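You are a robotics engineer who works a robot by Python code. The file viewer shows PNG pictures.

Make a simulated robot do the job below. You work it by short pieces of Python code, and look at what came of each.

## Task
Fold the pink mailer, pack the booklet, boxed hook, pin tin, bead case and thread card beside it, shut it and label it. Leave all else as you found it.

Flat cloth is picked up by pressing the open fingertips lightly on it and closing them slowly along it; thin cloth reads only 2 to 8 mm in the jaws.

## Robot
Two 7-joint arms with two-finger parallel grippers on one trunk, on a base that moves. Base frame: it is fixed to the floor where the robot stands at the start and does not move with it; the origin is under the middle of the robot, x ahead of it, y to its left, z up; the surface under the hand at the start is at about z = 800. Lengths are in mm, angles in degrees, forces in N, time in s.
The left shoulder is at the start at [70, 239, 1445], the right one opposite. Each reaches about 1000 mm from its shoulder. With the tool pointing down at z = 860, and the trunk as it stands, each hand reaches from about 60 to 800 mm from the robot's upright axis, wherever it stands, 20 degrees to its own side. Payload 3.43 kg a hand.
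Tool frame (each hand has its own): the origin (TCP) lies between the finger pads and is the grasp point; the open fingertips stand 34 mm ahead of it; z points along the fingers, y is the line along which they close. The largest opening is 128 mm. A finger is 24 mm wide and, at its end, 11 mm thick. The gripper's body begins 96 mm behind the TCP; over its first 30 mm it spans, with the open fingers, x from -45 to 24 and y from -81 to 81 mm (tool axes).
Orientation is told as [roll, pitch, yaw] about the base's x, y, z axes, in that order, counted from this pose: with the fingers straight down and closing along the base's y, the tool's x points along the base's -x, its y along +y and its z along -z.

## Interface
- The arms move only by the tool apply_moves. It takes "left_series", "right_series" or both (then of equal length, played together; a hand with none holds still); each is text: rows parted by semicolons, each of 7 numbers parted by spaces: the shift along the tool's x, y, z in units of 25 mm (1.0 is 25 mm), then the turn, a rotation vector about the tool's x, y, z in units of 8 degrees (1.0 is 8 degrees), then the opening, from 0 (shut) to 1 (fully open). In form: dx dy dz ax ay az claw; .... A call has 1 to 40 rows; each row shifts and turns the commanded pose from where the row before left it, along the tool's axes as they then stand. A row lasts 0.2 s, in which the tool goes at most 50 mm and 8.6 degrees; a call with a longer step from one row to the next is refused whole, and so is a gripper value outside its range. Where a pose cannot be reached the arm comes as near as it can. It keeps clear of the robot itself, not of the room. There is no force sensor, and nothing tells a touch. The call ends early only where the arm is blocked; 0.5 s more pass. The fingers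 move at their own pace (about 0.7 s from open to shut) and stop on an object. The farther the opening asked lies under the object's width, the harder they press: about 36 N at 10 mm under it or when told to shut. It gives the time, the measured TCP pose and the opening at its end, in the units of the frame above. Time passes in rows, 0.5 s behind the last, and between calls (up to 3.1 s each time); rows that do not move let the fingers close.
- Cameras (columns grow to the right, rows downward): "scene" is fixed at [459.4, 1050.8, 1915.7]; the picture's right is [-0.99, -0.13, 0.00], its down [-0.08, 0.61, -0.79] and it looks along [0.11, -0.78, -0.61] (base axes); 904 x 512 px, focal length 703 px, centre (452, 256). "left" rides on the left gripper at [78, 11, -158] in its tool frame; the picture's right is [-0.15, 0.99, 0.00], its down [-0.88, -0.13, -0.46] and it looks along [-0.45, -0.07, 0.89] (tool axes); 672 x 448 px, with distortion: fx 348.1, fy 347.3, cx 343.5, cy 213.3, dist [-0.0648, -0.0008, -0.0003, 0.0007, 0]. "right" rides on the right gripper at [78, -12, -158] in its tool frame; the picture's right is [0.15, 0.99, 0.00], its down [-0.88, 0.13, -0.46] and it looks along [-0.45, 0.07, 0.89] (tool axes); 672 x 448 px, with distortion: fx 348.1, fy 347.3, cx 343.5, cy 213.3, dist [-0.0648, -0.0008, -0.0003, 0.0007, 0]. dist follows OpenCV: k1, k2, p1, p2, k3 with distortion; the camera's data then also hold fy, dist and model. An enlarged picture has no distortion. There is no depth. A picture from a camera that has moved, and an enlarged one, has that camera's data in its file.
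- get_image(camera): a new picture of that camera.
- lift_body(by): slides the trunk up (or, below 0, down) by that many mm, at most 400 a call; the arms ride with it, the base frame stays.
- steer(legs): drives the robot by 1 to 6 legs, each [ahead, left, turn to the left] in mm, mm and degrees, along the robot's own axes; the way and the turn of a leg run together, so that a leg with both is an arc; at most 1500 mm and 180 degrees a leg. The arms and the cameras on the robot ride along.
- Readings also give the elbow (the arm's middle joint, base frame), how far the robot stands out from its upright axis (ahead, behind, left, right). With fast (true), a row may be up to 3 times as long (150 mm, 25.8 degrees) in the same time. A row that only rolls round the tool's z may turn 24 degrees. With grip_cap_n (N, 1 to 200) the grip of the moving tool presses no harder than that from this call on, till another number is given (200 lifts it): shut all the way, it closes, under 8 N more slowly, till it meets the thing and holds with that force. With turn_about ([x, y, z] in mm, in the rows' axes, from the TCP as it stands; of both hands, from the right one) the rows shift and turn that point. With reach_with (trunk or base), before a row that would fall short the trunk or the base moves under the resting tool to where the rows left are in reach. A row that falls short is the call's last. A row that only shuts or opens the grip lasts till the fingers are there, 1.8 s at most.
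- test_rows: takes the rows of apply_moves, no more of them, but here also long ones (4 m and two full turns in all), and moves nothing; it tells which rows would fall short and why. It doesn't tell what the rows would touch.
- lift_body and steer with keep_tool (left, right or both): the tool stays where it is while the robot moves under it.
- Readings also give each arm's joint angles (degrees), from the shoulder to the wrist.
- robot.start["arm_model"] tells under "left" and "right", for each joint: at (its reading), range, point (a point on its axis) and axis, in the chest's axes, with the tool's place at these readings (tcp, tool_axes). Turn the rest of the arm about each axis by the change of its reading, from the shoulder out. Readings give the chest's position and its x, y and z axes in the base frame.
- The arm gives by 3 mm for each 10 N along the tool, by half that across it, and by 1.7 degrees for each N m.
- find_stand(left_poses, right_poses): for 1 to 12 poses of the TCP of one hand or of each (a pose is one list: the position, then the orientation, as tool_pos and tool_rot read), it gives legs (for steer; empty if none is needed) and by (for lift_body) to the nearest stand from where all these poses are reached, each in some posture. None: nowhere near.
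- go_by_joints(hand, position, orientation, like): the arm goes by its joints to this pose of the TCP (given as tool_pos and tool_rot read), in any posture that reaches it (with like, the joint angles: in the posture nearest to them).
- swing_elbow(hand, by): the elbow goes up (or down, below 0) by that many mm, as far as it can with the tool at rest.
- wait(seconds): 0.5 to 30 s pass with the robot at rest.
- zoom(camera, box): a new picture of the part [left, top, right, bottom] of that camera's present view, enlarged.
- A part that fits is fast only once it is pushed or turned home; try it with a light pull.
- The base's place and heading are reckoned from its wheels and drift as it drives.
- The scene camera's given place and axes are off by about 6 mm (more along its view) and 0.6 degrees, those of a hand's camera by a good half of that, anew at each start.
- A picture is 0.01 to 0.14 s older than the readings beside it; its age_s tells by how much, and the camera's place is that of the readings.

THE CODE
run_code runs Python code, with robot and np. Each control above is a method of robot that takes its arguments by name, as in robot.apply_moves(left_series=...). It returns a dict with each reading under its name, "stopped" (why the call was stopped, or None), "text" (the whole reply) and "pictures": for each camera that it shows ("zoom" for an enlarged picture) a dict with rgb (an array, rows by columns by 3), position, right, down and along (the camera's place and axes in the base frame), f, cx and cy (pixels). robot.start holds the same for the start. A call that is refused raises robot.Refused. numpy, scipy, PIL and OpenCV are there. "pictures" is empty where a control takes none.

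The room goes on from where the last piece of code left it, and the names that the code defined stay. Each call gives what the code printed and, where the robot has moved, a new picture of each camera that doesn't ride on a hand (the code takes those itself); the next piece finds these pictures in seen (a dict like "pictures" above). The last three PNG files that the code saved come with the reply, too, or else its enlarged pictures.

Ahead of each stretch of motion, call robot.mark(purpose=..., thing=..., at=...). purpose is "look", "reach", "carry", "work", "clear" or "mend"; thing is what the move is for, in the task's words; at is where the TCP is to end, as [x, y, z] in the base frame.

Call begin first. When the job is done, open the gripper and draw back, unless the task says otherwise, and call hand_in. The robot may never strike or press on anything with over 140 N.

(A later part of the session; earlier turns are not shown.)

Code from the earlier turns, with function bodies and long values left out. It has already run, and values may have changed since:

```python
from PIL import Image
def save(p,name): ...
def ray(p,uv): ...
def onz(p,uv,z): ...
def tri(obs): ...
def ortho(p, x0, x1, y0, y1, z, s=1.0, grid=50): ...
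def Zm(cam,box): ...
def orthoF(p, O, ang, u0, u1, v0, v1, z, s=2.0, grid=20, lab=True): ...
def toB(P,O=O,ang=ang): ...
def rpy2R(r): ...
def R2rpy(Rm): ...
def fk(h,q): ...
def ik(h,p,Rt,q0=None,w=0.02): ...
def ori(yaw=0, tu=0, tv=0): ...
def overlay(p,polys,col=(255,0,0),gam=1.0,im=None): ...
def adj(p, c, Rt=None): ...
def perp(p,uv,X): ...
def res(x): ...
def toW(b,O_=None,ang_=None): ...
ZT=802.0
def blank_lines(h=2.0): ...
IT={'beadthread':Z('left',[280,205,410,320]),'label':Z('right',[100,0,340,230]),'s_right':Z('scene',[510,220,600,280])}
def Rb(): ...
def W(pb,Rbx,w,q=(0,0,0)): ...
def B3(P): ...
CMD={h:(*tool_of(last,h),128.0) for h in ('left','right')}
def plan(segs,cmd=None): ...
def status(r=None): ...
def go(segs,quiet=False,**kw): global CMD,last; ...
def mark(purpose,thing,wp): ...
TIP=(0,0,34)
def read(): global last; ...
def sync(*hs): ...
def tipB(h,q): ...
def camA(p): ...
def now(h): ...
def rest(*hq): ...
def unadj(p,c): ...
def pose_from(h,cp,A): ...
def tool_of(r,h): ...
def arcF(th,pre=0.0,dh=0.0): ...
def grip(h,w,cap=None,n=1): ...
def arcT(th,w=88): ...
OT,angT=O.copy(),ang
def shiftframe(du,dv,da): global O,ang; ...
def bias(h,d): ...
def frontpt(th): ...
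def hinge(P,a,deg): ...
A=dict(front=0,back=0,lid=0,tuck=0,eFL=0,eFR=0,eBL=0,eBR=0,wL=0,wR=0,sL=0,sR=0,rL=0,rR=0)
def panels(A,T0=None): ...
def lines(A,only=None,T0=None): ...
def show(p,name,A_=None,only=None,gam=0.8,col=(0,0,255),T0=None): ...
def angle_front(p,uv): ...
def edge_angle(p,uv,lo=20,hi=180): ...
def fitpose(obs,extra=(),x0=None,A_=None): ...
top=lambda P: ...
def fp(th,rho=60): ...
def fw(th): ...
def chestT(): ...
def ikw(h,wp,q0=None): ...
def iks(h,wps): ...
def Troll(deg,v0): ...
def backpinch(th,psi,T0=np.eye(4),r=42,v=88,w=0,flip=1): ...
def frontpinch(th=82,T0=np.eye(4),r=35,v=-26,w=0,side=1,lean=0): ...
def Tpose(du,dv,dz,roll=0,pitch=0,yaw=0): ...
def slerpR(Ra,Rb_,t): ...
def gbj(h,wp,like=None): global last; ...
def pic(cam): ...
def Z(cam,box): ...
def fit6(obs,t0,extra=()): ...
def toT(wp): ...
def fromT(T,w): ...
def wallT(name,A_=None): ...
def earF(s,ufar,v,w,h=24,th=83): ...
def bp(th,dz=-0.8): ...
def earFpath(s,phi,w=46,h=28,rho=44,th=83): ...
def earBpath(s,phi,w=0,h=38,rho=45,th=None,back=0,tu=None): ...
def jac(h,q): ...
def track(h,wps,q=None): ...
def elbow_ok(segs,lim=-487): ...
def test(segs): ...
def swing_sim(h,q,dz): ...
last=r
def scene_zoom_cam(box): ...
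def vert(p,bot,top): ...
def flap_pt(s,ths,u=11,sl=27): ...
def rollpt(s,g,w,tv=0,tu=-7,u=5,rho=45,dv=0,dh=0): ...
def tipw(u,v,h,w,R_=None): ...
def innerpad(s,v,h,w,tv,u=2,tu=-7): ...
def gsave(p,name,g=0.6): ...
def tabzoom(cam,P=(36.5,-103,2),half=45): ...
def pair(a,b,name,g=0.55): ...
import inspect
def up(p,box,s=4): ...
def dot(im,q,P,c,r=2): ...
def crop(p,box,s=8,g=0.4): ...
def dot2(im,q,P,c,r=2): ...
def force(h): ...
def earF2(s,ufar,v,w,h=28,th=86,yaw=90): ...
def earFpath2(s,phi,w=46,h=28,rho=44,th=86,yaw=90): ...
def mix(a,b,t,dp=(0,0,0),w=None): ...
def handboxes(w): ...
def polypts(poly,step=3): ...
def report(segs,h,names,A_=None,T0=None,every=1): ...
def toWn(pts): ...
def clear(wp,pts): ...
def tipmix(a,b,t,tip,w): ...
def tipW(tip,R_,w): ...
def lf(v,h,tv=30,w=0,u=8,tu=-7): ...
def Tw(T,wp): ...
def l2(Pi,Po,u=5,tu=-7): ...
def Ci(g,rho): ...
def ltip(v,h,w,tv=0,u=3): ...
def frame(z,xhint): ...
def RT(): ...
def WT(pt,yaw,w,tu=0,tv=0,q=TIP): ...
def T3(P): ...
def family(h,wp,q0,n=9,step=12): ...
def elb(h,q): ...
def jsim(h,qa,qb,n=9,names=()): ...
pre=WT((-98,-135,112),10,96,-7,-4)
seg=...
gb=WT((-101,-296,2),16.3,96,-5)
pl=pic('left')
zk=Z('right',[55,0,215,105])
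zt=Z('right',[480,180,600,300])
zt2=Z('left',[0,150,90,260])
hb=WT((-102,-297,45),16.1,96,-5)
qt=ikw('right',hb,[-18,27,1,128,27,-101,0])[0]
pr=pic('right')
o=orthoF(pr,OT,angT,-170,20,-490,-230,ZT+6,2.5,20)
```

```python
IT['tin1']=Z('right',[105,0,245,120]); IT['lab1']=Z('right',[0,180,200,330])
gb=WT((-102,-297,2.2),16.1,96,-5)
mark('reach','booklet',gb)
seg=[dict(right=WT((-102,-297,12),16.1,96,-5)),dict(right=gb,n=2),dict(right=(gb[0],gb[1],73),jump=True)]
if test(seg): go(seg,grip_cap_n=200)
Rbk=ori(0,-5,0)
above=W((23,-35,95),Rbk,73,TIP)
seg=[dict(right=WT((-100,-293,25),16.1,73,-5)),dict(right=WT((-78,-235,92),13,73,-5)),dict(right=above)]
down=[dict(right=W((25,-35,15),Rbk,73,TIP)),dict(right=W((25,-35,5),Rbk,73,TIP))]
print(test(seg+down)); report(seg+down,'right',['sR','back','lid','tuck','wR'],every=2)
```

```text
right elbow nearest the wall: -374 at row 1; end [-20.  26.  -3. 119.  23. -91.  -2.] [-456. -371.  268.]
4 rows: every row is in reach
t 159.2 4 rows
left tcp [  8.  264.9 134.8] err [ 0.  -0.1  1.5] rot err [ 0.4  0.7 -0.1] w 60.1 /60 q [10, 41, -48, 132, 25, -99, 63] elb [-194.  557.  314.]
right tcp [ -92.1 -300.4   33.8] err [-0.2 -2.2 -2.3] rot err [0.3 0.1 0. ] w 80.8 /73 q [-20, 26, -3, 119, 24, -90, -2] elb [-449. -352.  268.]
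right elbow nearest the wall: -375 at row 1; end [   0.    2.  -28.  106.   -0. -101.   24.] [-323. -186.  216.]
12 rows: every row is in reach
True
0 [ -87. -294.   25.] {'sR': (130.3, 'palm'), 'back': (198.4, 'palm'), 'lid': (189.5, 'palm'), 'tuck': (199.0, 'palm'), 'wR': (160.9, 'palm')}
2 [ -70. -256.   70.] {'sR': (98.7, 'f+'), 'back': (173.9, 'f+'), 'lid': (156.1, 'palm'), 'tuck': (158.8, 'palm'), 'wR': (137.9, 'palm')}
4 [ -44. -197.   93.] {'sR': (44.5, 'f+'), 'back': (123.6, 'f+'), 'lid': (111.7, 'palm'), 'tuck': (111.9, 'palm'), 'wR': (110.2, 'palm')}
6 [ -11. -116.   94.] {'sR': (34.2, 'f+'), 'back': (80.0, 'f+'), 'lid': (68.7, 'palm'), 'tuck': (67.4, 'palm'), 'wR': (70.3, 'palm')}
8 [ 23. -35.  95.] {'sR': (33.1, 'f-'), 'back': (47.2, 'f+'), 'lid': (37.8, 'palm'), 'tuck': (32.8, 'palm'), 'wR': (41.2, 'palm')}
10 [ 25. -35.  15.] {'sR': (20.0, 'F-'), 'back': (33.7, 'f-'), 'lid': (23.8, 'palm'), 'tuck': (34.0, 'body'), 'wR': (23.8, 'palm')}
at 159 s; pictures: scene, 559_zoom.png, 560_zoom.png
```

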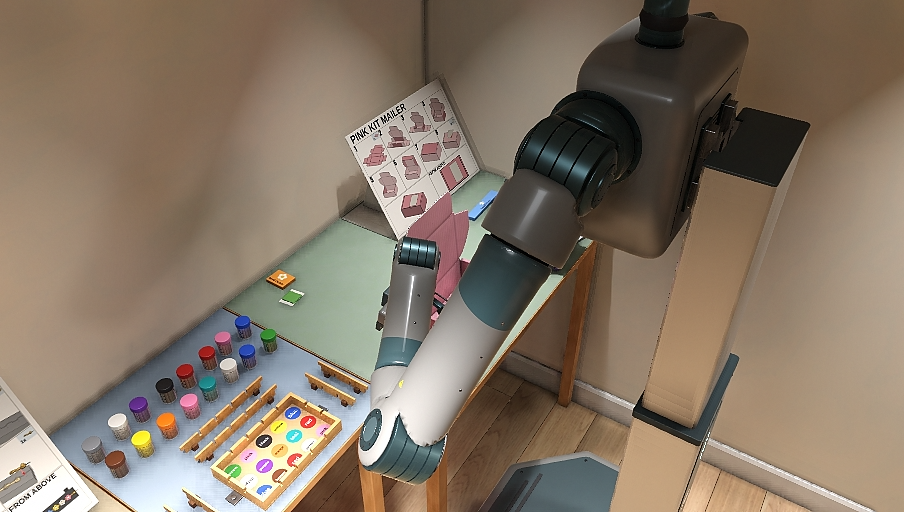

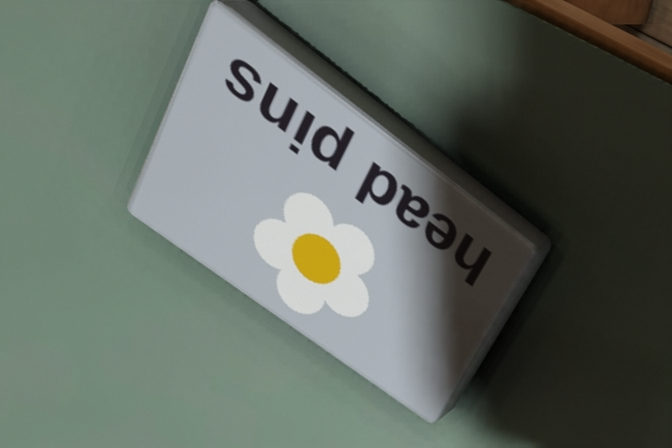

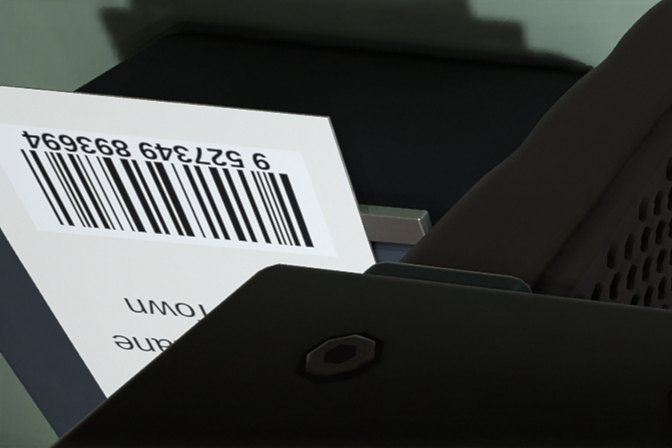

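```python
pl_=W((25,-35,4.5),Rbk,73,TIP)
mark('carry','booklet',pl_)
down=[dict(right=W((25,-35,14),Rbk,73,TIP)),dict(right=pl_,n=2)]
go(seg+down)
pr=pic('right'); show(pr,'a.png',gam=0.7)
upb=W((15,-42,98),Rbk,90,TIP)
mark('clear','booklet',upb)
go([dict(right=(pl_[0],pl_[1],90),jump=True),dict(right=W((23,-35,50),Rbk,90,TIP)),dict(right=upb)])
pr=pic('right'); show(pr,'b.png',gam=0.7)
```

```text
t 162.3 13 rows
left tcp [  7.9 265.7 134.7] err [0.  0.7 1.4] rot err [ 0.4  0.7 -0.3] w 60.1 /60 q [10, 41, -48, 132, 25, -99, 64] elb [-194.  557.  314.]
right tcp [ 21.2 -32.4  37.9] err [-0.9  2.6 -0.5] rot err [0.2 0.1 0.2] w 80.8 /73 q [6, 11, -41, 107, 10, -100, 39] elb [-262. -240.  223.]
t 164.7 5 rows
left tcp [  8.1 265.7 134.6] err [0.1 0.7 1.3] rot err [ 0.4  0.7 -0.3] w 60.1 /60 q [10, 41, -48, 132, 25, -99, 64] elb [-194.  557.  314.]
right tcp [ 12.9 -40.  131.3] err [ 0.8  2.  -0.6] rot err [0.1 0.2 0.2] w 89.9 /90 q [11, 12, -41, 120, 15, -115, 43] elb [-235. -252.  233.]
at 165 s; pictures: scene, a.png, b.png
```

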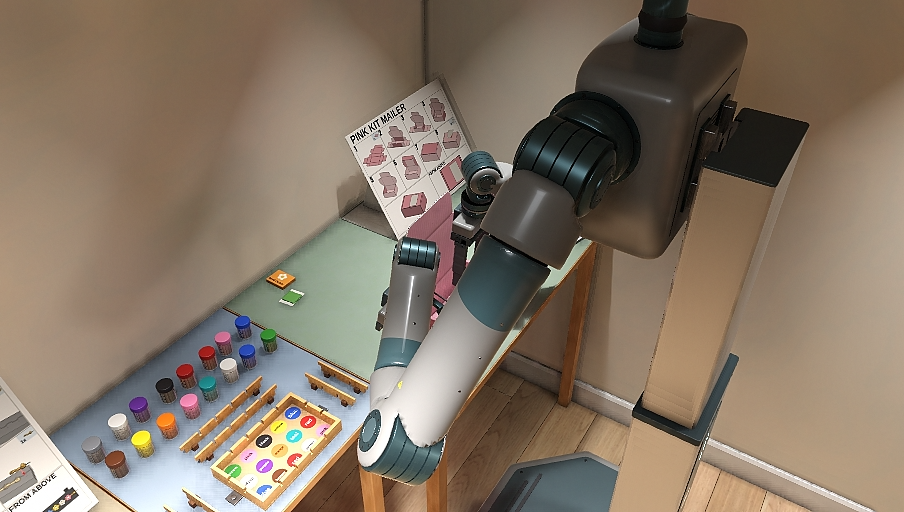

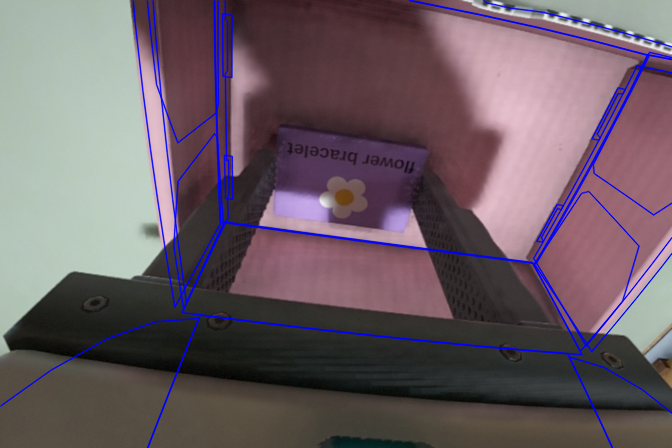

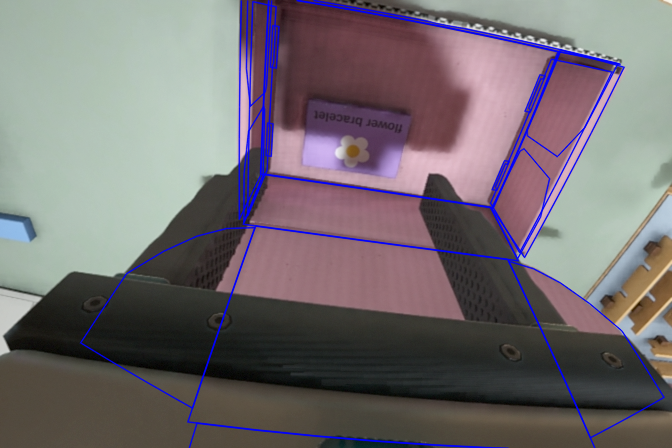

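```python
PRN=np.array([(91,-358),(-12,-394),(22,-498),(123,-463)],float)
def t2b(pts): return np.array([B3(np.r_[OT,ZT]+RT()@np.array(p,float)) for p in pts])
prn=t2b([(*p,78) for p in PRN]); prn_pts=polypts(prn)
seg=[dict(right=WT((-22,-185,102),32,60,-3)),dict(right=WT((55,-300,105),66,45)),dict(right=WT((160,-385,95),90,42)),dict(right=WT((163.5,-400,60),93,42))]
print(test(seg)); report(seg,'right',['sR','wR','lid'],every=2)
print([clear(t['right'],prn_pts)[0] for t in plan(seg+[dict(right=WT((163.5,-400,1),93,42))])[2]])
mark('reach','boxed hook',WT((163.5,-400,1),93,42))
```

```text
right elbow nearest the wall: -361 at row 9; end [  25.   11.   17.   77.    3. -104. -113.] [-150. -284.  278.]
14 rows: every row is in reach
True
0 [ 11. -79.  99.] {'sR': (27.9, 'f-'), 'wR': (48.9, 'f-'), 'lid': (46.8, 'palm')}
2 [   2. -154.  101.] {'sR': (27.6, 'f+'), 'wR': (60.2, 'f-'), 'lid': (68.3, 'palm')}
4 [  12. -215.  103.] {'sR': (73.3, 'f+'), 'wR': (76.3, 'palm'), 'lid': (94.2, 'palm')}
6 [  40. -263.  104.] {'sR': (124.9, 'f+'), 'wR': (85.6, 'palm'), 'lid': (117.1, 'palm')}
8 [  67. -311.  105.] {'sR': (178.8, 'f+'), 'wR': (111.5, 'palm'), 'lid': (156.1, 'palm')}
10 [ 117. -357.  100.] {'sR': (229.9, 'f+'), 'wR': (144.3, 'palm'), 'lid': (199.0, 'palm')}
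12 [ 167. -402.   95.] {'sR': (287.5, 'palm'), 'wR': (197.0, 'palm'), 'lid': (255.9, 'palm')}
[252.4, 222.6, 191.0, 159.7, 134.8, 110.6, 87.1, 64.6, 44.2, 31.6, 24.3, 20.1, 29.4, 23.2, 17.1, 17.1]
at 165 s; pictures: scene
```

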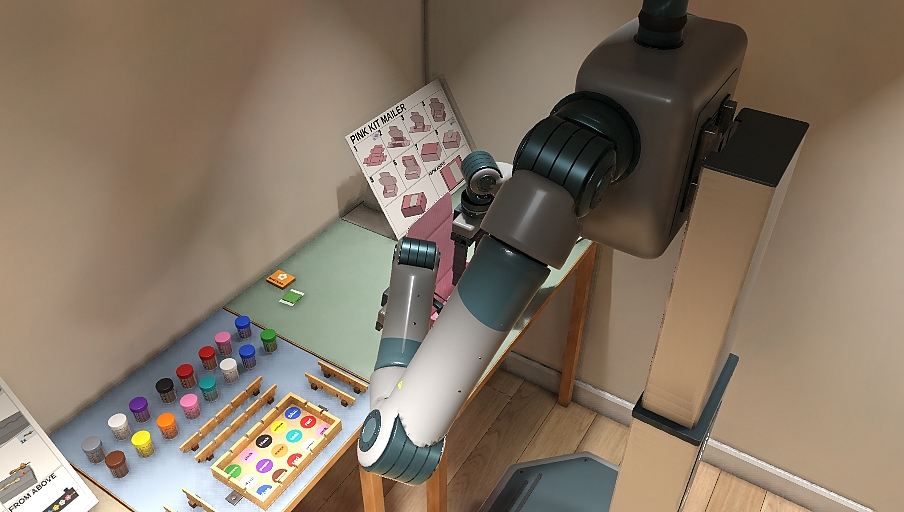

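```python
seg=[dict(right=WT((-22,-185,102),32,60,-3)),dict(right=WT((55,-300,108),66,45)),dict(right=WT((162,-395,95),92,42))]
if test(seg): go(seg)
pr=pic('right'); save(pr,'a.png'); IT['lab2full']=pr
o=orthoF(pr,OT,angT,-60,260,-560,-280,ZT+9,2.2,20); Image.fromarray(o).save('b.png')
```

```text
right elbow nearest the wall: -366 at row 9; end [  26.   10.   19.   82.    0. -110. -114.] [-142. -273.  280.]
13 rows: every row is in reach
t 168.8 13 rows
left tcp [  8.4 263.9 133.3] err [ 0.5 -1.1  0. ] rot err [ 0.4  0.7 -0.3] w 60.1 /60 q [10, 41, -48, 133, 25, -99, 64] elb [-195.  558.  314.]
right tcp [ 167.6 -412.5  127.1] err [-0.5  0.1 -1.9] rot err [-0.2  0.1 -0.1] w 42.0 /42 q [38, 50, -50, 84, 59, -83, -68] elb [-156. -497.  422.]
at 169 s; pictures: scene, a.png, b.png
```

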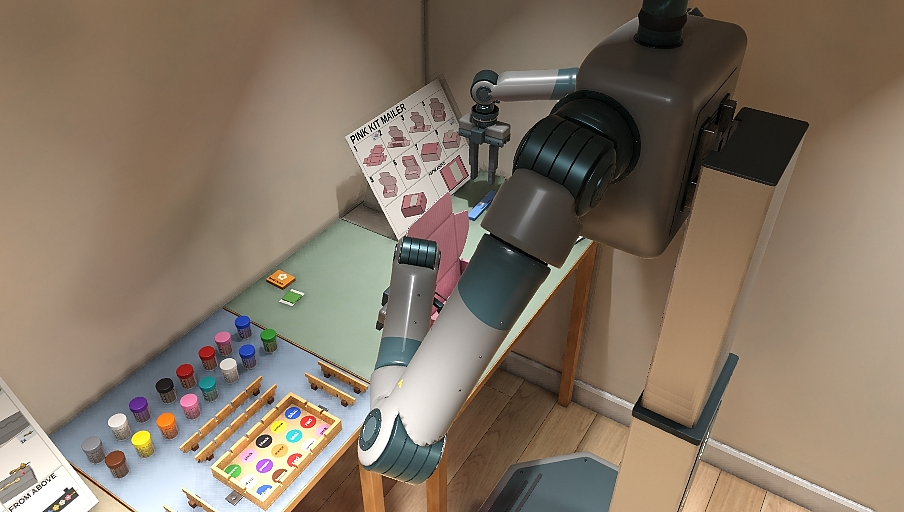

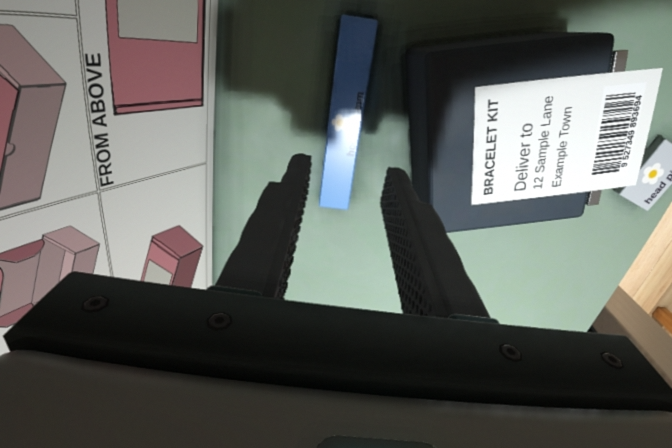

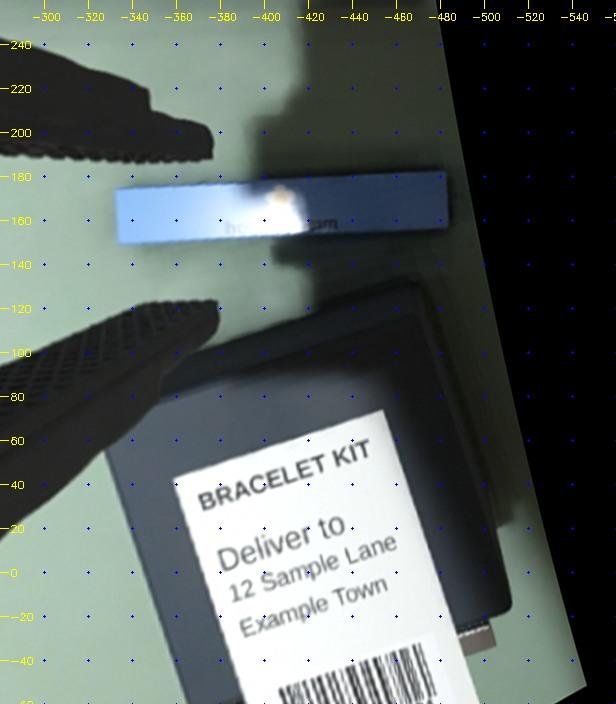

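```python
IT['lab2']=Z('right',[440,30,671,240])
print(T3(np.array(last['right_elbow'])).round(), elb('right',last['right_joint angles']).round())
gh=WT((166,-404,1),92.9,40)
seg=[dict(right=WT((166,-403,55),92.9,40)),dict(right=gh)]
back=[dict(right=WT((166,-398,60),92.9,17)),dict(right=WT((150,-345,100),92.9,17)),dict(right=WT((20,-260,100),93,17)),dict(right=W((-31,-60,100),ori(90,0,0),17,TIP))]
rows,cur,tr=plan(seg+back)
for t,(q_,e) in list(zip(tr,track('right',[t['right'] for t in tr])))[::2]: p,Rm,w=t['right']; print(T3(p+Rm@TIP).round(),q_.round(),e.round())
q=swing_sim('right',last['right_joint angles'],-90); print('swung',q.round(),elb('right',q).round())
for t,(q_,e) in list(zip(tr,track('right',[t['right'] for t in tr],q)))[::2]: p,Rm,w=t['right']; print(T3(p+Rm@TIP).round(),q_.round(),e.round())
```

```text
[-156. -500.  422.] [-156. -500.  423.]
[ 166. -403.   55.] [ 37.  47. -51.  76.  58. -79. -73.] [-151. -485.  408.]
[ 166. -404.    1.] [ 36.  43. -52.  67.  57. -73. -77.] [-146. -464.  386.]
[ 166. -398.   60.] [ 37.  47. -51.  77.  58. -79. -73.] [-151. -486.  408.]
[ 150. -345.  100.] [ 37.  48. -51.  89.  58. -86. -63.] [-153. -490.  412.]
[  85. -303.  100.] [ 32.  50. -51. 104.  55. -87. -52.] [-185. -504.  405.]
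[  20. -260.  100.] [ 26.  51. -53. 116.  51. -89. -41.] [-209. -508.  394.]
[ -12. -178.  100.] [ 26.  43. -57. 122.  45. -96. -32.] [-193. -464.  355.]
[-44. -97. 100.] [  26.   33.  -61.  124.   40. -104.  -24.] [-177. -403.  315.]
swung [  25.   35.  -16.   84.   38. -100.  -83.] [-175. -426.  332.]
[ 166. -403.   55.] [ 25.  33. -17.  76.  37. -94. -87.] [-172. -417.  328.]
[ 166. -404.    1.] [ 25.  31. -19.  67.  35. -86. -90.] [-169. -401.  319.]
[ 166. -398.   60.] [ 25.  33. -17.  77.  37. -95. -86.] [-172. -416.  328.]
[ 150. -345.  100.] [  24.   32.  -18.   89.   37. -103.  -79.] [-178. -409.  318.]
[  85. -303.  100.] [  15.   32.  -17.  104.   36. -107.  -71.] [-228. -408.  296.]
[  20. -260.  100.] [   8.   31.  -18.  116.   34. -111.  -64.] [-274. -399.  277.]
[ -12. -178.  100.] [  11.   30.  -32.  122.   34. -111.  -49.] [-257. -391.  277.]
[-44. -97. 100.] [  17.   28.  -49.  124.   33. -111.  -34.] [-222. -369.  276.]
at 169 s; pictures: 576_zoom.png
```

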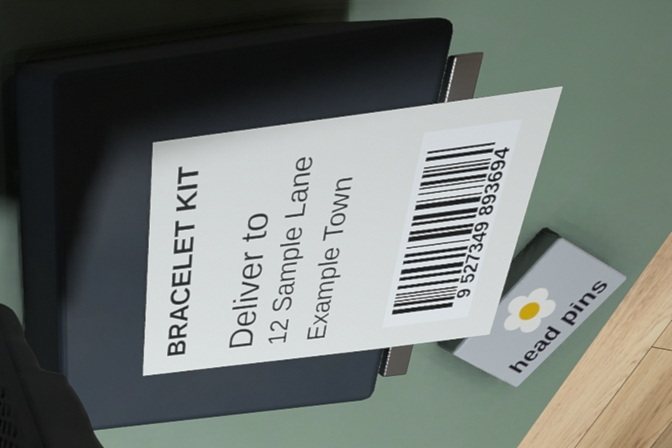

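```python
gh=WT((166,-406,2),92.8,40)
mark('reach','boxed hook',gh)
last=robot.swing_elbow(hand='right',by=-80); print(last['stopped']); status(); print(T3(np.array(last['right_elbow'])).round())
seg=[dict(right=WT((166,-405,55),92.8,40)),dict(right=WT((166,-406,12),92.8,40)),dict(right=gh),dict(right=(gh[0],gh[1],18),jump=True)]
if test(seg): go(seg)
pr=pic('right'); save(pr,'a.png')
Rh=ori(90,0,0)
seg=[dict(right=WT((166,-402,45),92.8,18)),dict(right=WT((160,-375,102),92.8,18)),dict(right=WT((30,-285,105),93,18)),dict(right=W((-31,-150,100),Rh,18,TIP)),dict(right=W((-31,2,95),Rh,18,TIP))]
down=[dict(right=W((-31,2,14),Rh,18,TIP)),dict(right=W((-31,2,4.5),Rh,18,TIP),n=2)]
print(test(seg+down)); report(seg+down,'right',['front','sR','wR','lid'],every=2)
```

```text
None
left tcp [  8.6 264.  133.4] err [ 0.7 -1.   0.1] rot err [ 0.4  0.7 -0.3] w 60.1 /60 q [10, 41, -48, 132, 25, -99, 64] elb [-195.  558.  314.]
right tcp [ 167.7 -412.1  127.6] err [-0.3  0.4 -1.4] rot err [ 0.   0.2 -0. ] w 42.0 /42 q [26, 38, -21, 83, 42, -98, -80] elb [-172. -436.  344.]
[-176. -440.  344.]
right elbow nearest the wall: -432 at row 1; end [ 26.  33. -24.  67.  39. -84. -88.] [-167. -415.  330.]
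4 rows: every row is in reach
t 171.9 4 rows
left tcp [  8.4 264.1 133.3] err [ 0.4 -0.9  0. ] rot err [ 0.4  0.7 -0.3] w 60.1 /60 q [10, 41, -48, 132, 25, -99, 64] elb [-195.  558.  314.]
right tcp [ 170.7 -424.3   36.6] err [-0.6 -0.6  0.6] rot err [ 0.2 -0.   0.1] w 25.1 /18 q [26, 34, -24, 69, 40, -85, -87] elb [-165. -417.  331.]
right elbow nearest the wall: -443 at row 5; end [   5.   10.  -46.  108.   11. -104.  -45.] [-290. -240.  222.]
19 rows: every row is in reach
True
0 [ 172. -420.   45.] {'front': (329.7, 'palm'), 'sR': (284.5, 'palm'), 'wR': (212.6, 'palm'), 'lid': (276.5, 'palm')}
2 [ 167. -392.  102.] {'front': (329.3, 'palm'), 'sR': (283.6, 'f+'), 'wR': (192.9, 'palm'), 'lid': (250.4, 'palm')}
4 [ 105. -343.  104.] {'front': (268.1, 'palm'), 'sR': (225.0, 'f+'), 'wR': (147.9, 'palm'), 'lid': (202.8, 'palm')}
6 [  43. -294.  105.] {'front': (202.9, 'f+'), 'sR': (176.3, 'f+'), 'wR': (105.5, 'palm'), 'lid': (155.3, 'palm')}
8 [   6. -222.  102.] {'front': (122.9, 'f+'), 'sR': (105.5, 'f+'), 'wR': (57.1, 'palm'), 'lid': (84.6, 'palm')}
10 [ -31. -150.  100.] {'front': (47.2, 'f+'), 'sR': (39.7, 'f-'), 'wR': (47.8, 'palm'), 'lid': (44.9, 'palm')}
12 [-31. -74.  98.] {'front': (32.7, 'f+'), 'sR': (32.9, 'f-'), 'wR': (45.6, 'palm'), 'lid': (42.9, 'palm')}
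14 [-31.   2.  95.] {'front': (30.8, 'f+'), 'sR': (100.8, 'f+'), 'wR': (87.1, 'palm'), 'lid': (41.7, 'palm')}
16 [-31.   2.  14.] {'front': (14.5, 'F+'), 'sR': (97.5, 'F+'), 'wR': (81.5, 'palm'), 'lid': (31.9, 'palm')}
18 [-31.   2.   4.] {'front': (14.4, 'F+'), 'sR': (97.5, 'F+'), 'wR': (80.7, 'cam'), 'lid': (31.1, 'palm')}
at 172 s; pictures: scene, a.png
```

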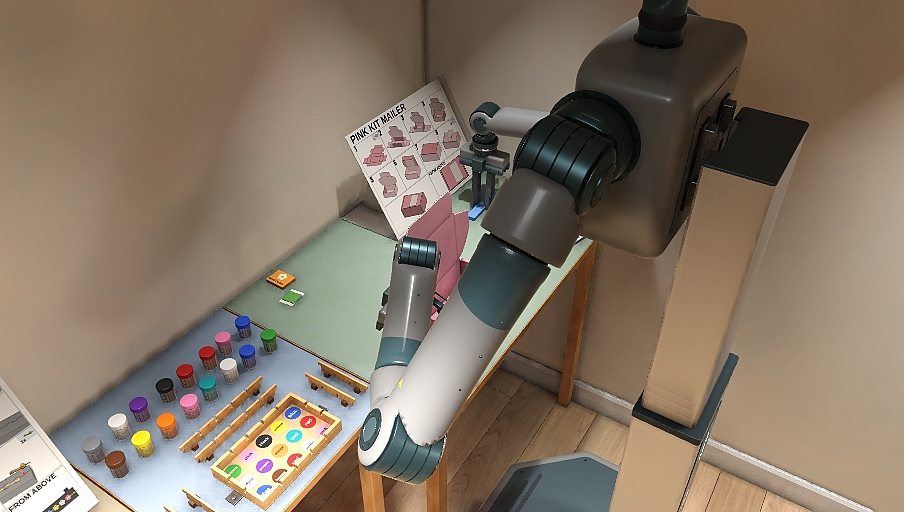

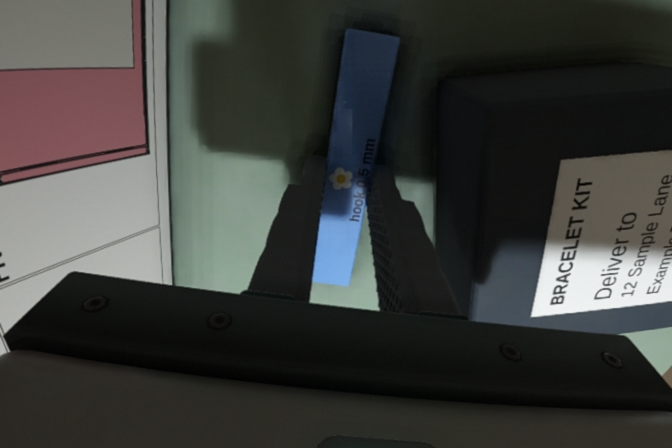

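```python
seg=[dict(right=WT((166,-402,45),92.8,18)),dict(right=WT((160,-375,104),92.8,18,0,5)),dict(right=WT((35,-275,107),93,18,0,10)),dict(right=W((-28,-140,102),ori(90,-7,0),18,TIP)),dict(right=W((-31,0,95),ori(90,-2,0),18,TIP))]
ph=W((-31,1,5.5),Rh,18,TIP)
down=[dict(right=W((-31,1,15),Rh,18,TIP)),dict(right=ph,n=2)]
mark('carry','boxed hook',ph)
if test(seg+down): go(seg+down)
pr=pic('right'); show(pr,'a.png',gam=0.7)
o=orthoF(IT['tin1'],OT,angT,-160,-60,-480,-360,ZT+9.5,5,10); o2=orthoF(IT['lab2'],OT,angT,-160,-60,-480,-360,ZT+9.5,5,10); Image.fromarray(np.hstack([o,o2])).save('b.png')
```

```text
right elbow nearest the wall: -451 at row 5; end [  -1.    3.  -37.  108.    3. -106.  -57.] [-330. -194.  215.]
19 rows: every row is in reach
t 176.8 19 rows
left tcp [  8.9 265.5 135.7] err [0.9 0.5 2.4] rot err [ 0.3  0.7 -0.2] w 60.1 /60 q [10, 41, -48, 132, 25, -99, 64] elb [-196.  558.  313.]
right tcp [-30.    0.5  39.3] err [ 1.  -0.5 -0.2] rot err [ 0.   0.2 -0.1] w 25.1 /18 q [16, 18, -61, 109, 23, -100, -30] elb [-209. -287.  244.]
at 177 s; pictures: scene, a.png, b.png
```

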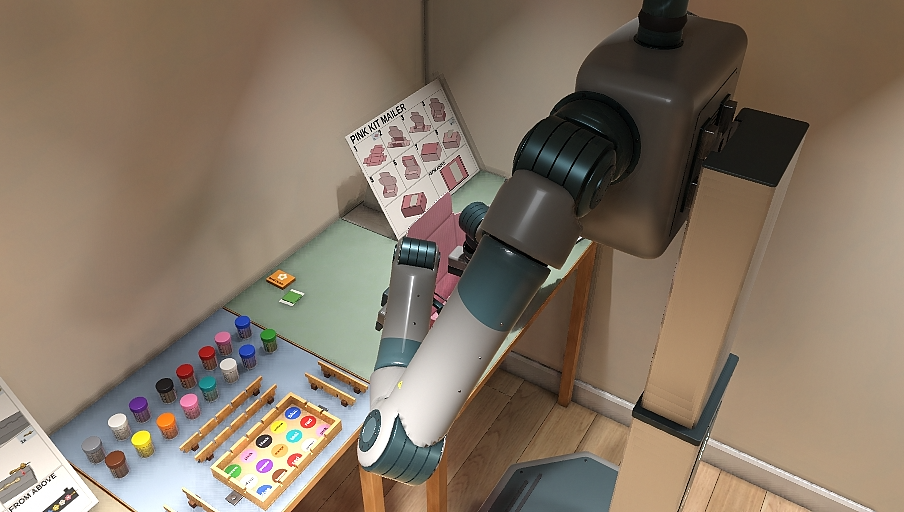

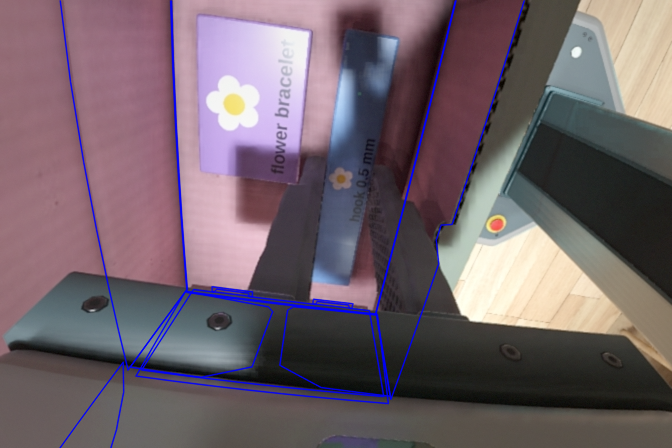

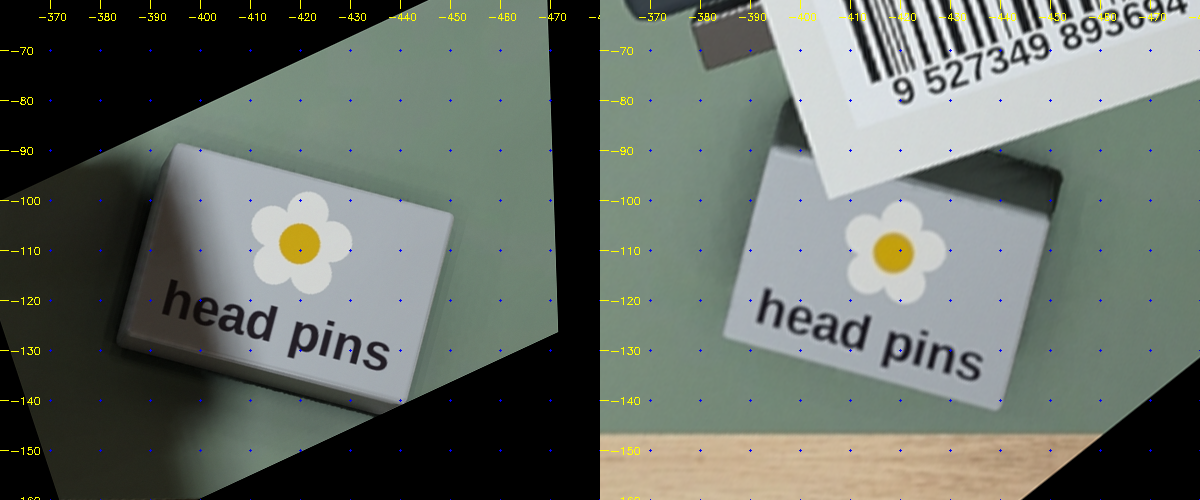

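```python
for yaw in (75.7,-14.3):
    ht=WT((-115,-418,48),yaw,55)
    print(yaw)
    for q in family('right',ht,[-15,35,5,115,30,-90,-60 if yaw>0 else 20],4): print(q.round(),elb('right',q).round())
rel=[dict(right=(ph[0],ph[1],32),jump=True),dict(right=W((-31,0,60),Rh,32,TIP)),dict(right=W((-35,-25,100),Rh,40,TIP)),dict(right=W((-55,-130,108),ori(86,0,0),55,TIP))]
print(test(rel))
q1=track('right',[t['right'] for t in plan(rel)[2]])[-1][0]
ht=WT((-115,-418,48),75.7,55); qt=ikw('right',ht,[-18,35,8,115,30,-92,-70])[0]; print(qt.round())
jsim('right',q1,qt,8,('front','sR'))
```

```text
75.7
[-22.  58. -10. 117.  47. -77. -48.] [-413. -546.  414.]
[-23.  52.  -3. 117.  45. -83. -54.] [-430. -521.  384.]
[-23.  45.   3. 117.  42. -88. -59.] [-443. -491.  353.]
[-22.  39.   8. 117.  39. -93. -65.] [-451. -458.  324.]
[-21.  32.  13. 117.  35. -98. -72.] [-452. -422.  297.]
[ -19.   26.   17.  117.   31. -102.  -78.] [-449. -385.  273.]
[ -17.   21.   22.  117.   26. -106.  -85.] [-440. -348.  254.]
-14.3
[-23.  55.  -6. 117.  46. -80.  39.] [-422. -535.  400.]
[-23.  49.  -0. 117.  44. -85.  34.] [-437. -508.  369.]
[-23.  42.   5. 117.  41. -91.  28.] [-447. -476.  339.]
[-22.  36.  10. 117.  37. -96.  22.] [-452. -441.  311.]
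[ -20.   30.   15.  117.   33. -100.   15.] [-451. -405.  285.]
[ -18.   24.   19.  117.   28. -104.    8.] [-445. -368.  264.]
[ -16.   18.   24.  117.   23. -107.    1.] [-434. -331.  246.]
right elbow nearest the wall: -398 at row 8; end [  11.   32.  -46.  131.   33. -111.  -30.] [-258. -398.  281.]
8 rows: every row is in reach
True
[-22.  35.  11. 117.  37. -96. -69.]
0.0 tip [ -79. -128.  108.] elb [-258. -398.  281.] {'front': (37.1, 'f+'), 'sR': (35.5, 'f+')}
0.14 tip [ -72. -151.   97.] elb [-285. -403.  277.] {'front': (42.4, 'f+'), 'sR': (39.6, 'f+')}
0.29 tip [ -68. -182.   86.] elb [-313. -408.  276.] {'front': (65.7, 'f+'), 'sR': (62.7, 'f+')}
0.43 tip [ -67. -218.   74.] elb [-341. -413.  278.] {'front': (100.2, 'f+'), 'sR': (97.5, 'f+')}
0.57 tip [ -71. -261.   64.] elb [-369. -419.  281.] {'front': (141.8, 'f+'), 'sR': (139.3, 'f+')}
0.71 tip [ -80. -309.   55.] elb [-397. -425.  287.] {'front': (189.0, 'f+'), 'sR': (186.6, 'f+')}
0.86 tip [ -95. -362.   50.] elb [-425. -430.  296.] {'front': (235.9, 'palm'), 'sR': (233.5, 'palm')}
1.0 tip [-115. -418.   48.] elb [-452. -436.  307.] {'front': (283.3, 'palm'), 'sR': (280.9, 'palm')}
at 177 s; pictures: scene
```

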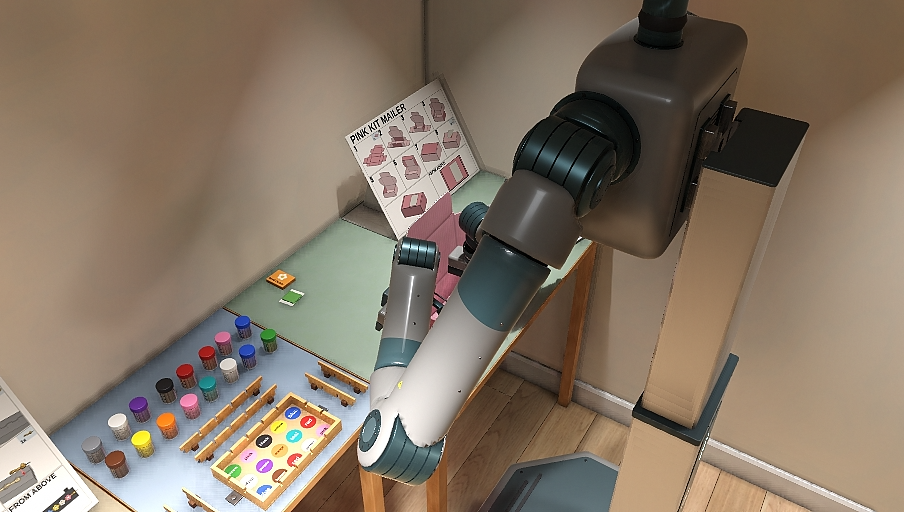

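```python
rel=[dict(right=(ph[0],ph[1],31),jump=True),dict(right=W((-31,0,55),Rh,31,TIP)),dict(right=W((-35,-25,100),Rh,40,TIP)),dict(right=W((-55,-120,108),ori(86,-3,0),55,TIP))]
mark('clear','boxed hook',rel[2]['right'])
if test(rel): go(rel)
gt=WT((-115,-418,2),75.7,55)
mark('reach','pin tin',gt)
ht=WT((-115,-418,45),75.7,55); qt=ikw('right',ht,[-21,32,13,117,35,-98,-72])[0]
jsim('right',last['right_joint angles'],qt,6,('front','sR'))
pr=pic('right'); show(pr,'a.png',gam=0.7)
```

```text
right elbow nearest the wall: -390 at row 8; end [  10.   31.  -46.  133.   29. -111.  -30.] [-267. -390.  274.]
8 rows: every row is in reach
t 179.2 8 rows
left tcp [  9.  264.2 133.6] err [ 1.  -0.8  0.3] rot err [ 0.3  0.7 -0.2] w 60.1 /60 q [10, 41, -48, 132, 25, -99, 64] elb [-196.  558.  313.]
right tcp [ -55.  -120.7  143.4] err [ 1.8 -0.7  1.4] rot err [-0.1  0.2  0.2] w 55.0 /55 q [25, 39, -66, 133, 36, -102, -15] elb [-193. -433.  331.]
0.0 tip [ -80. -117.  112.] elb [-196. -435.  331.] {'front': (39.3, 'f+'), 'sR': (38.6, 'f+')}
0.2 tip [ -52. -131.  106.] elb [-240. -430.  309.] {'front': (35.0, 'f+'), 'sR': (32.5, 'f+')}
0.4 tip [ -35. -171.   93.] elb [-288. -426.  293.] {'front': (60.8, 'f+'), 'sR': (54.2, 'f+')}
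0.6 tip [ -36. -236.   76.] elb [-340. -424.  286.] {'front': (117.4, 'f+'), 'sR': (113.6, 'f+')}
0.8 tip [ -61. -321.   57.] elb [-396. -422.  286.] {'front': (197.0, 'f+'), 'sR': (194.6, 'f+')}
1.0 tip [-115. -418.   45.] elb [-453. -420.  297.] {'front': (282.2, 'palm'), 'sR': (279.8, 'palm')}
at 179 s; pictures: scene, a.png
```

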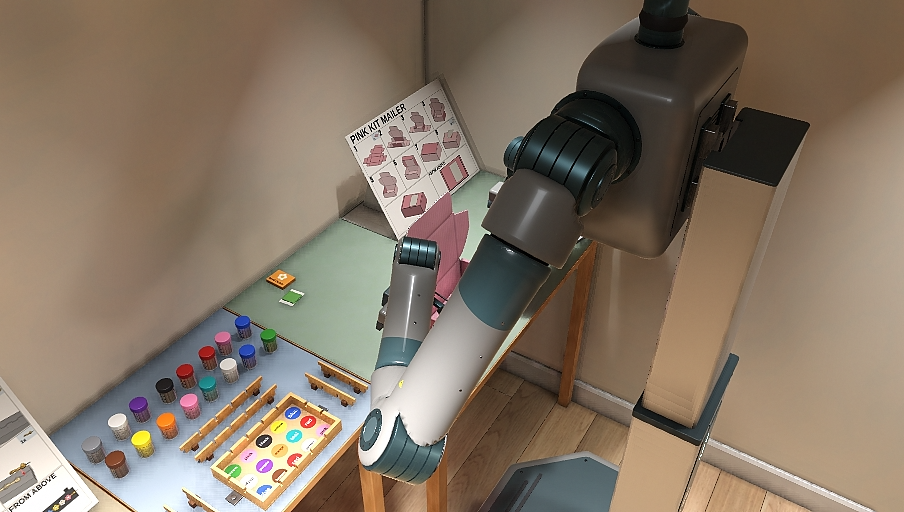

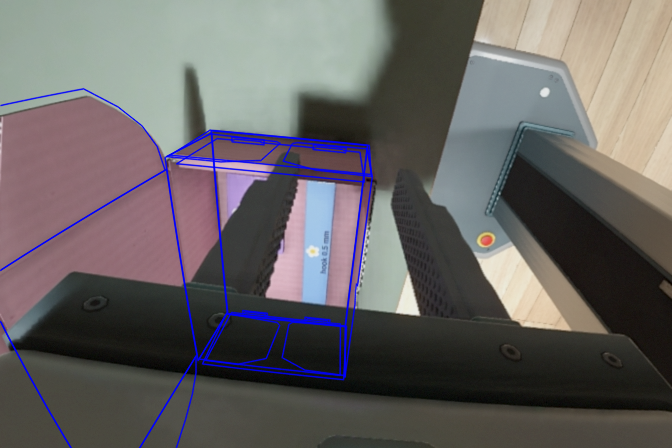

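```python
L2={'bR':(153,142),'bL':(143,376),'fR':(563,87),'fL':(490,334)}
Pf=tri([(IT['lab1'],(330,117)),(IT['lab2'],L2['fL'])]) if len(inspect.signature(tri).parameters)==1 else None
print(Pf)
for k,uv in L2.items(): print(k,[T3(onz(IT['lab2'],uv,ZT+h)).round(1) for h in (72,78,84)])
print([T3(onz(IT['lab1'],(330,117),ZT+h)).round(1) for h in (72,78,84)])
for k in IT: print(k,IT[k]['rgb'].shape,T3(IT[k]['position']).round())
save(IT['label'],'a.png')
```

```text
(array([ 401.7 , -519.82,  876.65]), [0.2, 0.2])
bR [array([  97.4, -456.7,   72. ]), array([  99.7, -457. ,   78. ]), array([ 102. , -457.3,   84. ])]
bL [array([  73.2, -383. ,   72. ]), array([  76.2, -385.3,   78. ]), array([  79.2, -387.7,   84. ])]
fR [array([ -12.9, -492.8,   72. ]), array([  -7.4, -492.1,   78. ]), array([  -2. , -491.3,   84. ])]
fL [array([ -36.7, -419.7,   72. ]), array([ -30.6, -421.1,   78. ]), array([ -24.5, -422.4,   84. ])]
[array([ -31.3, -421.5,   72. ]), array([ -37.2, -418.1,   78. ]), array([ -43.1, -414.8,   84. ])]
beadthread (448, 672, 3) [145. 201. 343.]
label (448, 672, 3) [  -1. -344.  339.]
s_right (512, 904, 3) [-647. 1027. 1113.]
bk_left (448, 672, 3) [-173.    7.  241.]
tin1 (448, 672, 3) [-185. -335.  228.]
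lab1 (448, 672, 3) [-185. -335.  228.]
lab2full (448, 672, 3) [ 179. -467.  284.]
lab2 (448, 672, 3) [ 179. -467.  284.]
at 179 s; pictures: a.png
```

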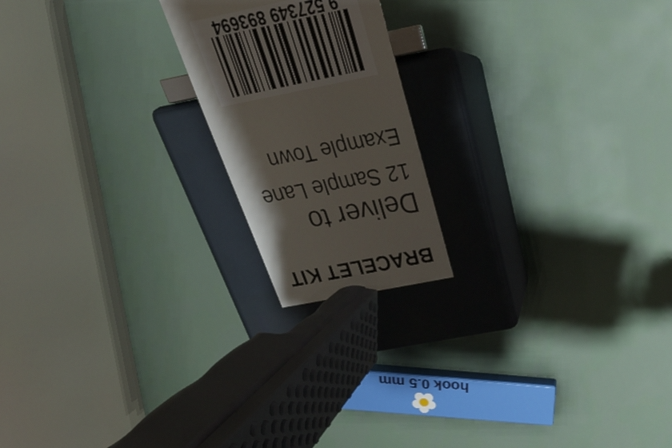

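```python
LAB=np.array([(-34,-420.3,74.6),(-10,-492.5,74.6),(98.5,-456.8,74.6),(74.5,-384,74.6)])
obst={'label':polypts(t2b(LAB)),'printer':np.vstack([polypts(t2b([(u,v,h) for u,v in ((91,-355),(-25,-394),(10,-503),(128,-466))])) for h in (20,45,72)])}
def jclear(h,qa,qb,extra,names=(),n=21):
    c,Rc=chestT(); P_=panels(A); pts=dict(extra); pts.update({k:polypts(P_[k]) for k in names}); res={k:(1e9,'') for k in pts}
    for t in np.linspace(0,1,n):
        q=np.array(qa)+(np.array(qb)-np.array(qa))*t; P,Rm,J,ps=jac(h,q); wp=(c+Rc@P,Rc@Rm,CMD[h][2])
        for k,v in pts.items(): res[k]=min(res[k],clear(wp,v)+(round(t,2),))
    return res
res=jclear('right',last['right_joint angles'],qt,obst,('wR','lid','tuck','sR')); print(res)
if min(v[0] for v in res.values())>15:
    gbj('right',ht,qt); print(T3(np.array(last['right_elbow'])).round())
    pr=pic('right'); save(pr,'a.png'); IT['lab3full']=pr
    o=orthoF(pr,OT,angT,-160,-60,-480,-360,ZT+10,5,10); Image.fromarray(o).save('b.png')
```

```text
{'label': (29.6, 'F-', np.float64(0.95)), 'printer': (25.4, 'f-', np.float64(0.9)), 'wR': (52.8, 'palm', np.float64(0.35)), 'lid': (51.5, 'palm', np.float64(0.25)), 'tuck': (43.3, 'palm', np.float64(0.25)), 'sR': (32.5, 'f+', np.float64(0.2))}
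None 183.4
left tcp [  8.7 263.7 133.7] err [ 0.8 -1.3  0.4] rot err [ 0.3  0.7 -0.2] w 60.1 /60 q [10, 41, -48, 132, 25, -99, 63] elb [-196.  558.  313.]
right tcp [-109.5 -418.    78.2] err [ 0.4 -0.6 -0.8] rot err [ 0.1 -0.   0. ] w 55.0 /55 q [-21, 32, 12, 117, 35, -98, -72] elb [-447. -401.  296.]
[-452. -423.  296.]
at 183 s; pictures: scene, a.png, b.png
```

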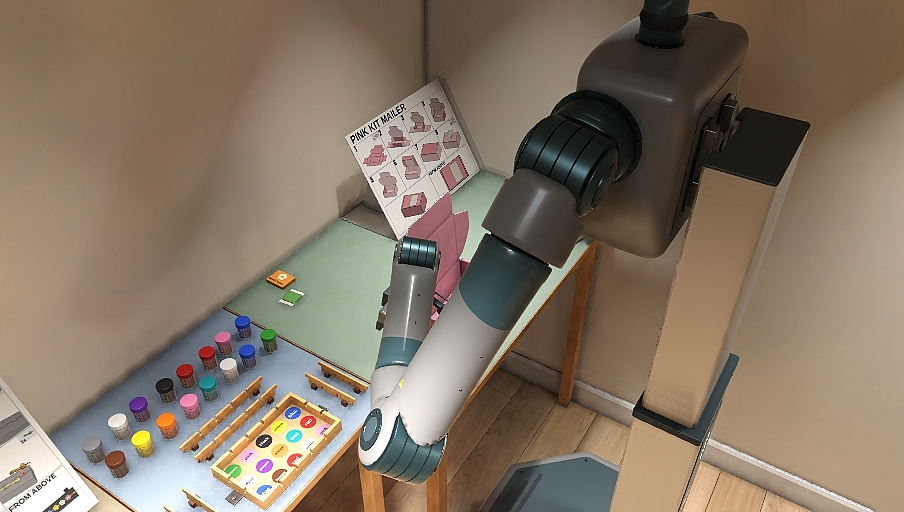

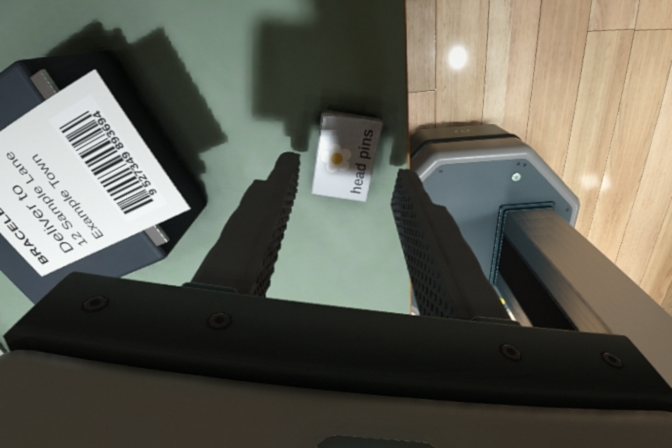

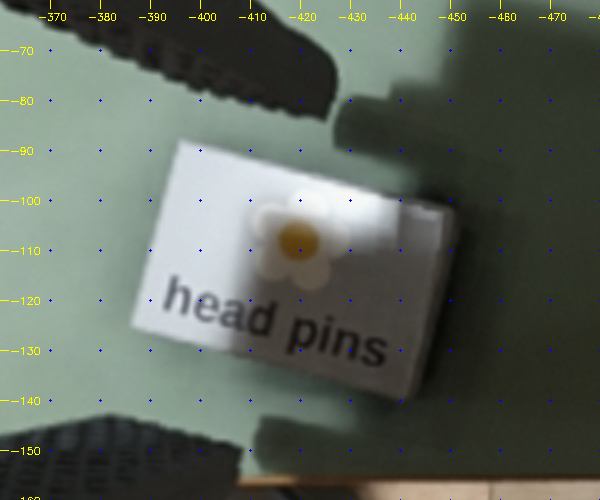

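```python
IT['lab3']=Z('right',[0,50,215,290])
gt=WT((-114.5,-418.5,2.5),75.7,54)
seg=[dict(right=WT((-114.5,-418.5,12),75.7,54)),dict(right=gt),dict(right=(gt[0],gt[1],32),jump=True)]
if test(seg): go(seg)
R0=ori(0,0,0)
pt=W((22,-34,12.5),R0,32,TIP)
seg=[dict(right=WT((-114,-410,30),75.7,32)),dict(right=WT((-105,-330,70),58,32)),dict(right=WT((-70,-190,100),28,32,-4)),dict(right=W((15,-40,97),ori(0,-4,0),32,TIP)),dict(right=W((22,-34,24),R0,32,TIP)),dict(right=pt,n=2)]
print(test(seg)); report(seg,'right',['sR','lid','tuck','wR'],every=3)
print([clear(t['right'],np.vstack(list(obst.values())))[0] for t in plan(seg)[2]][:6])
```

```text
right elbow nearest the wall: -415 at row 1; end [-20.  31.   9. 110.  32. -92. -74.] [-452. -412.  289.]
3 rows: every row is in reach
t 184.8 3 rows
left tcp [  8.7 263.8 133.8] err [ 0.7 -1.2  0.5] rot err [ 0.3  0.7 -0.2] w 60.1 /60 q [10, 41, -48, 132, 25, -99, 63] elb [-194.  557.  315.]
right tcp [-108.9 -417.    38.1] err [0.5 1.  1.6] rot err [0.  0.1 0. ] w 39.2 /32 q [-21, 31, 10, 111, 32, -92, -74] elb [-445. -390.  289.]
right elbow nearest the wall: -416 at row 1; end [  -0.   -7.  -19.  104.   -7. -106.   13.] [-326. -125.  219.]
15 rows: every row is in reach
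True
0 [-108. -410.   30.] {'sR': (267.2, 'palm'), 'lid': (311.4, 'palm'), 'tuck': (317.1, 'palm'), 'wR': (251.7, 'palm')}
3 [ -83. -296.   77.] {'sR': (161.9, 'f+'), 'lid': (218.7, 'palm'), 'tuck': (221.9, 'palm'), 'wR': (173.4, 'palm')}
6 [ -50. -193.  100.] {'sR': (61.3, 'f+'), 'lid': (131.6, 'palm'), 'tuck': (132.3, 'palm'), 'wR': (114.5, 'palm')}
9 [ -1. -78.  98.] {'sR': (23.5, 'f-'), 'lid': (55.8, 'palm'), 'tuck': (52.7, 'palm'), 'wR': (58.1, 'palm')}
12 [ 22. -34.  24.] {'sR': (41.5, 'F-'), 'lid': (15.8, 'palm'), 'tuck': (20.5, 'body'), 'wR': (15.8, 'palm')}
[47.1, 58.1, 74.8, 93.2, 119.3, 149.5]
at 185 s; pictures: scene, 596_zoom.png
```

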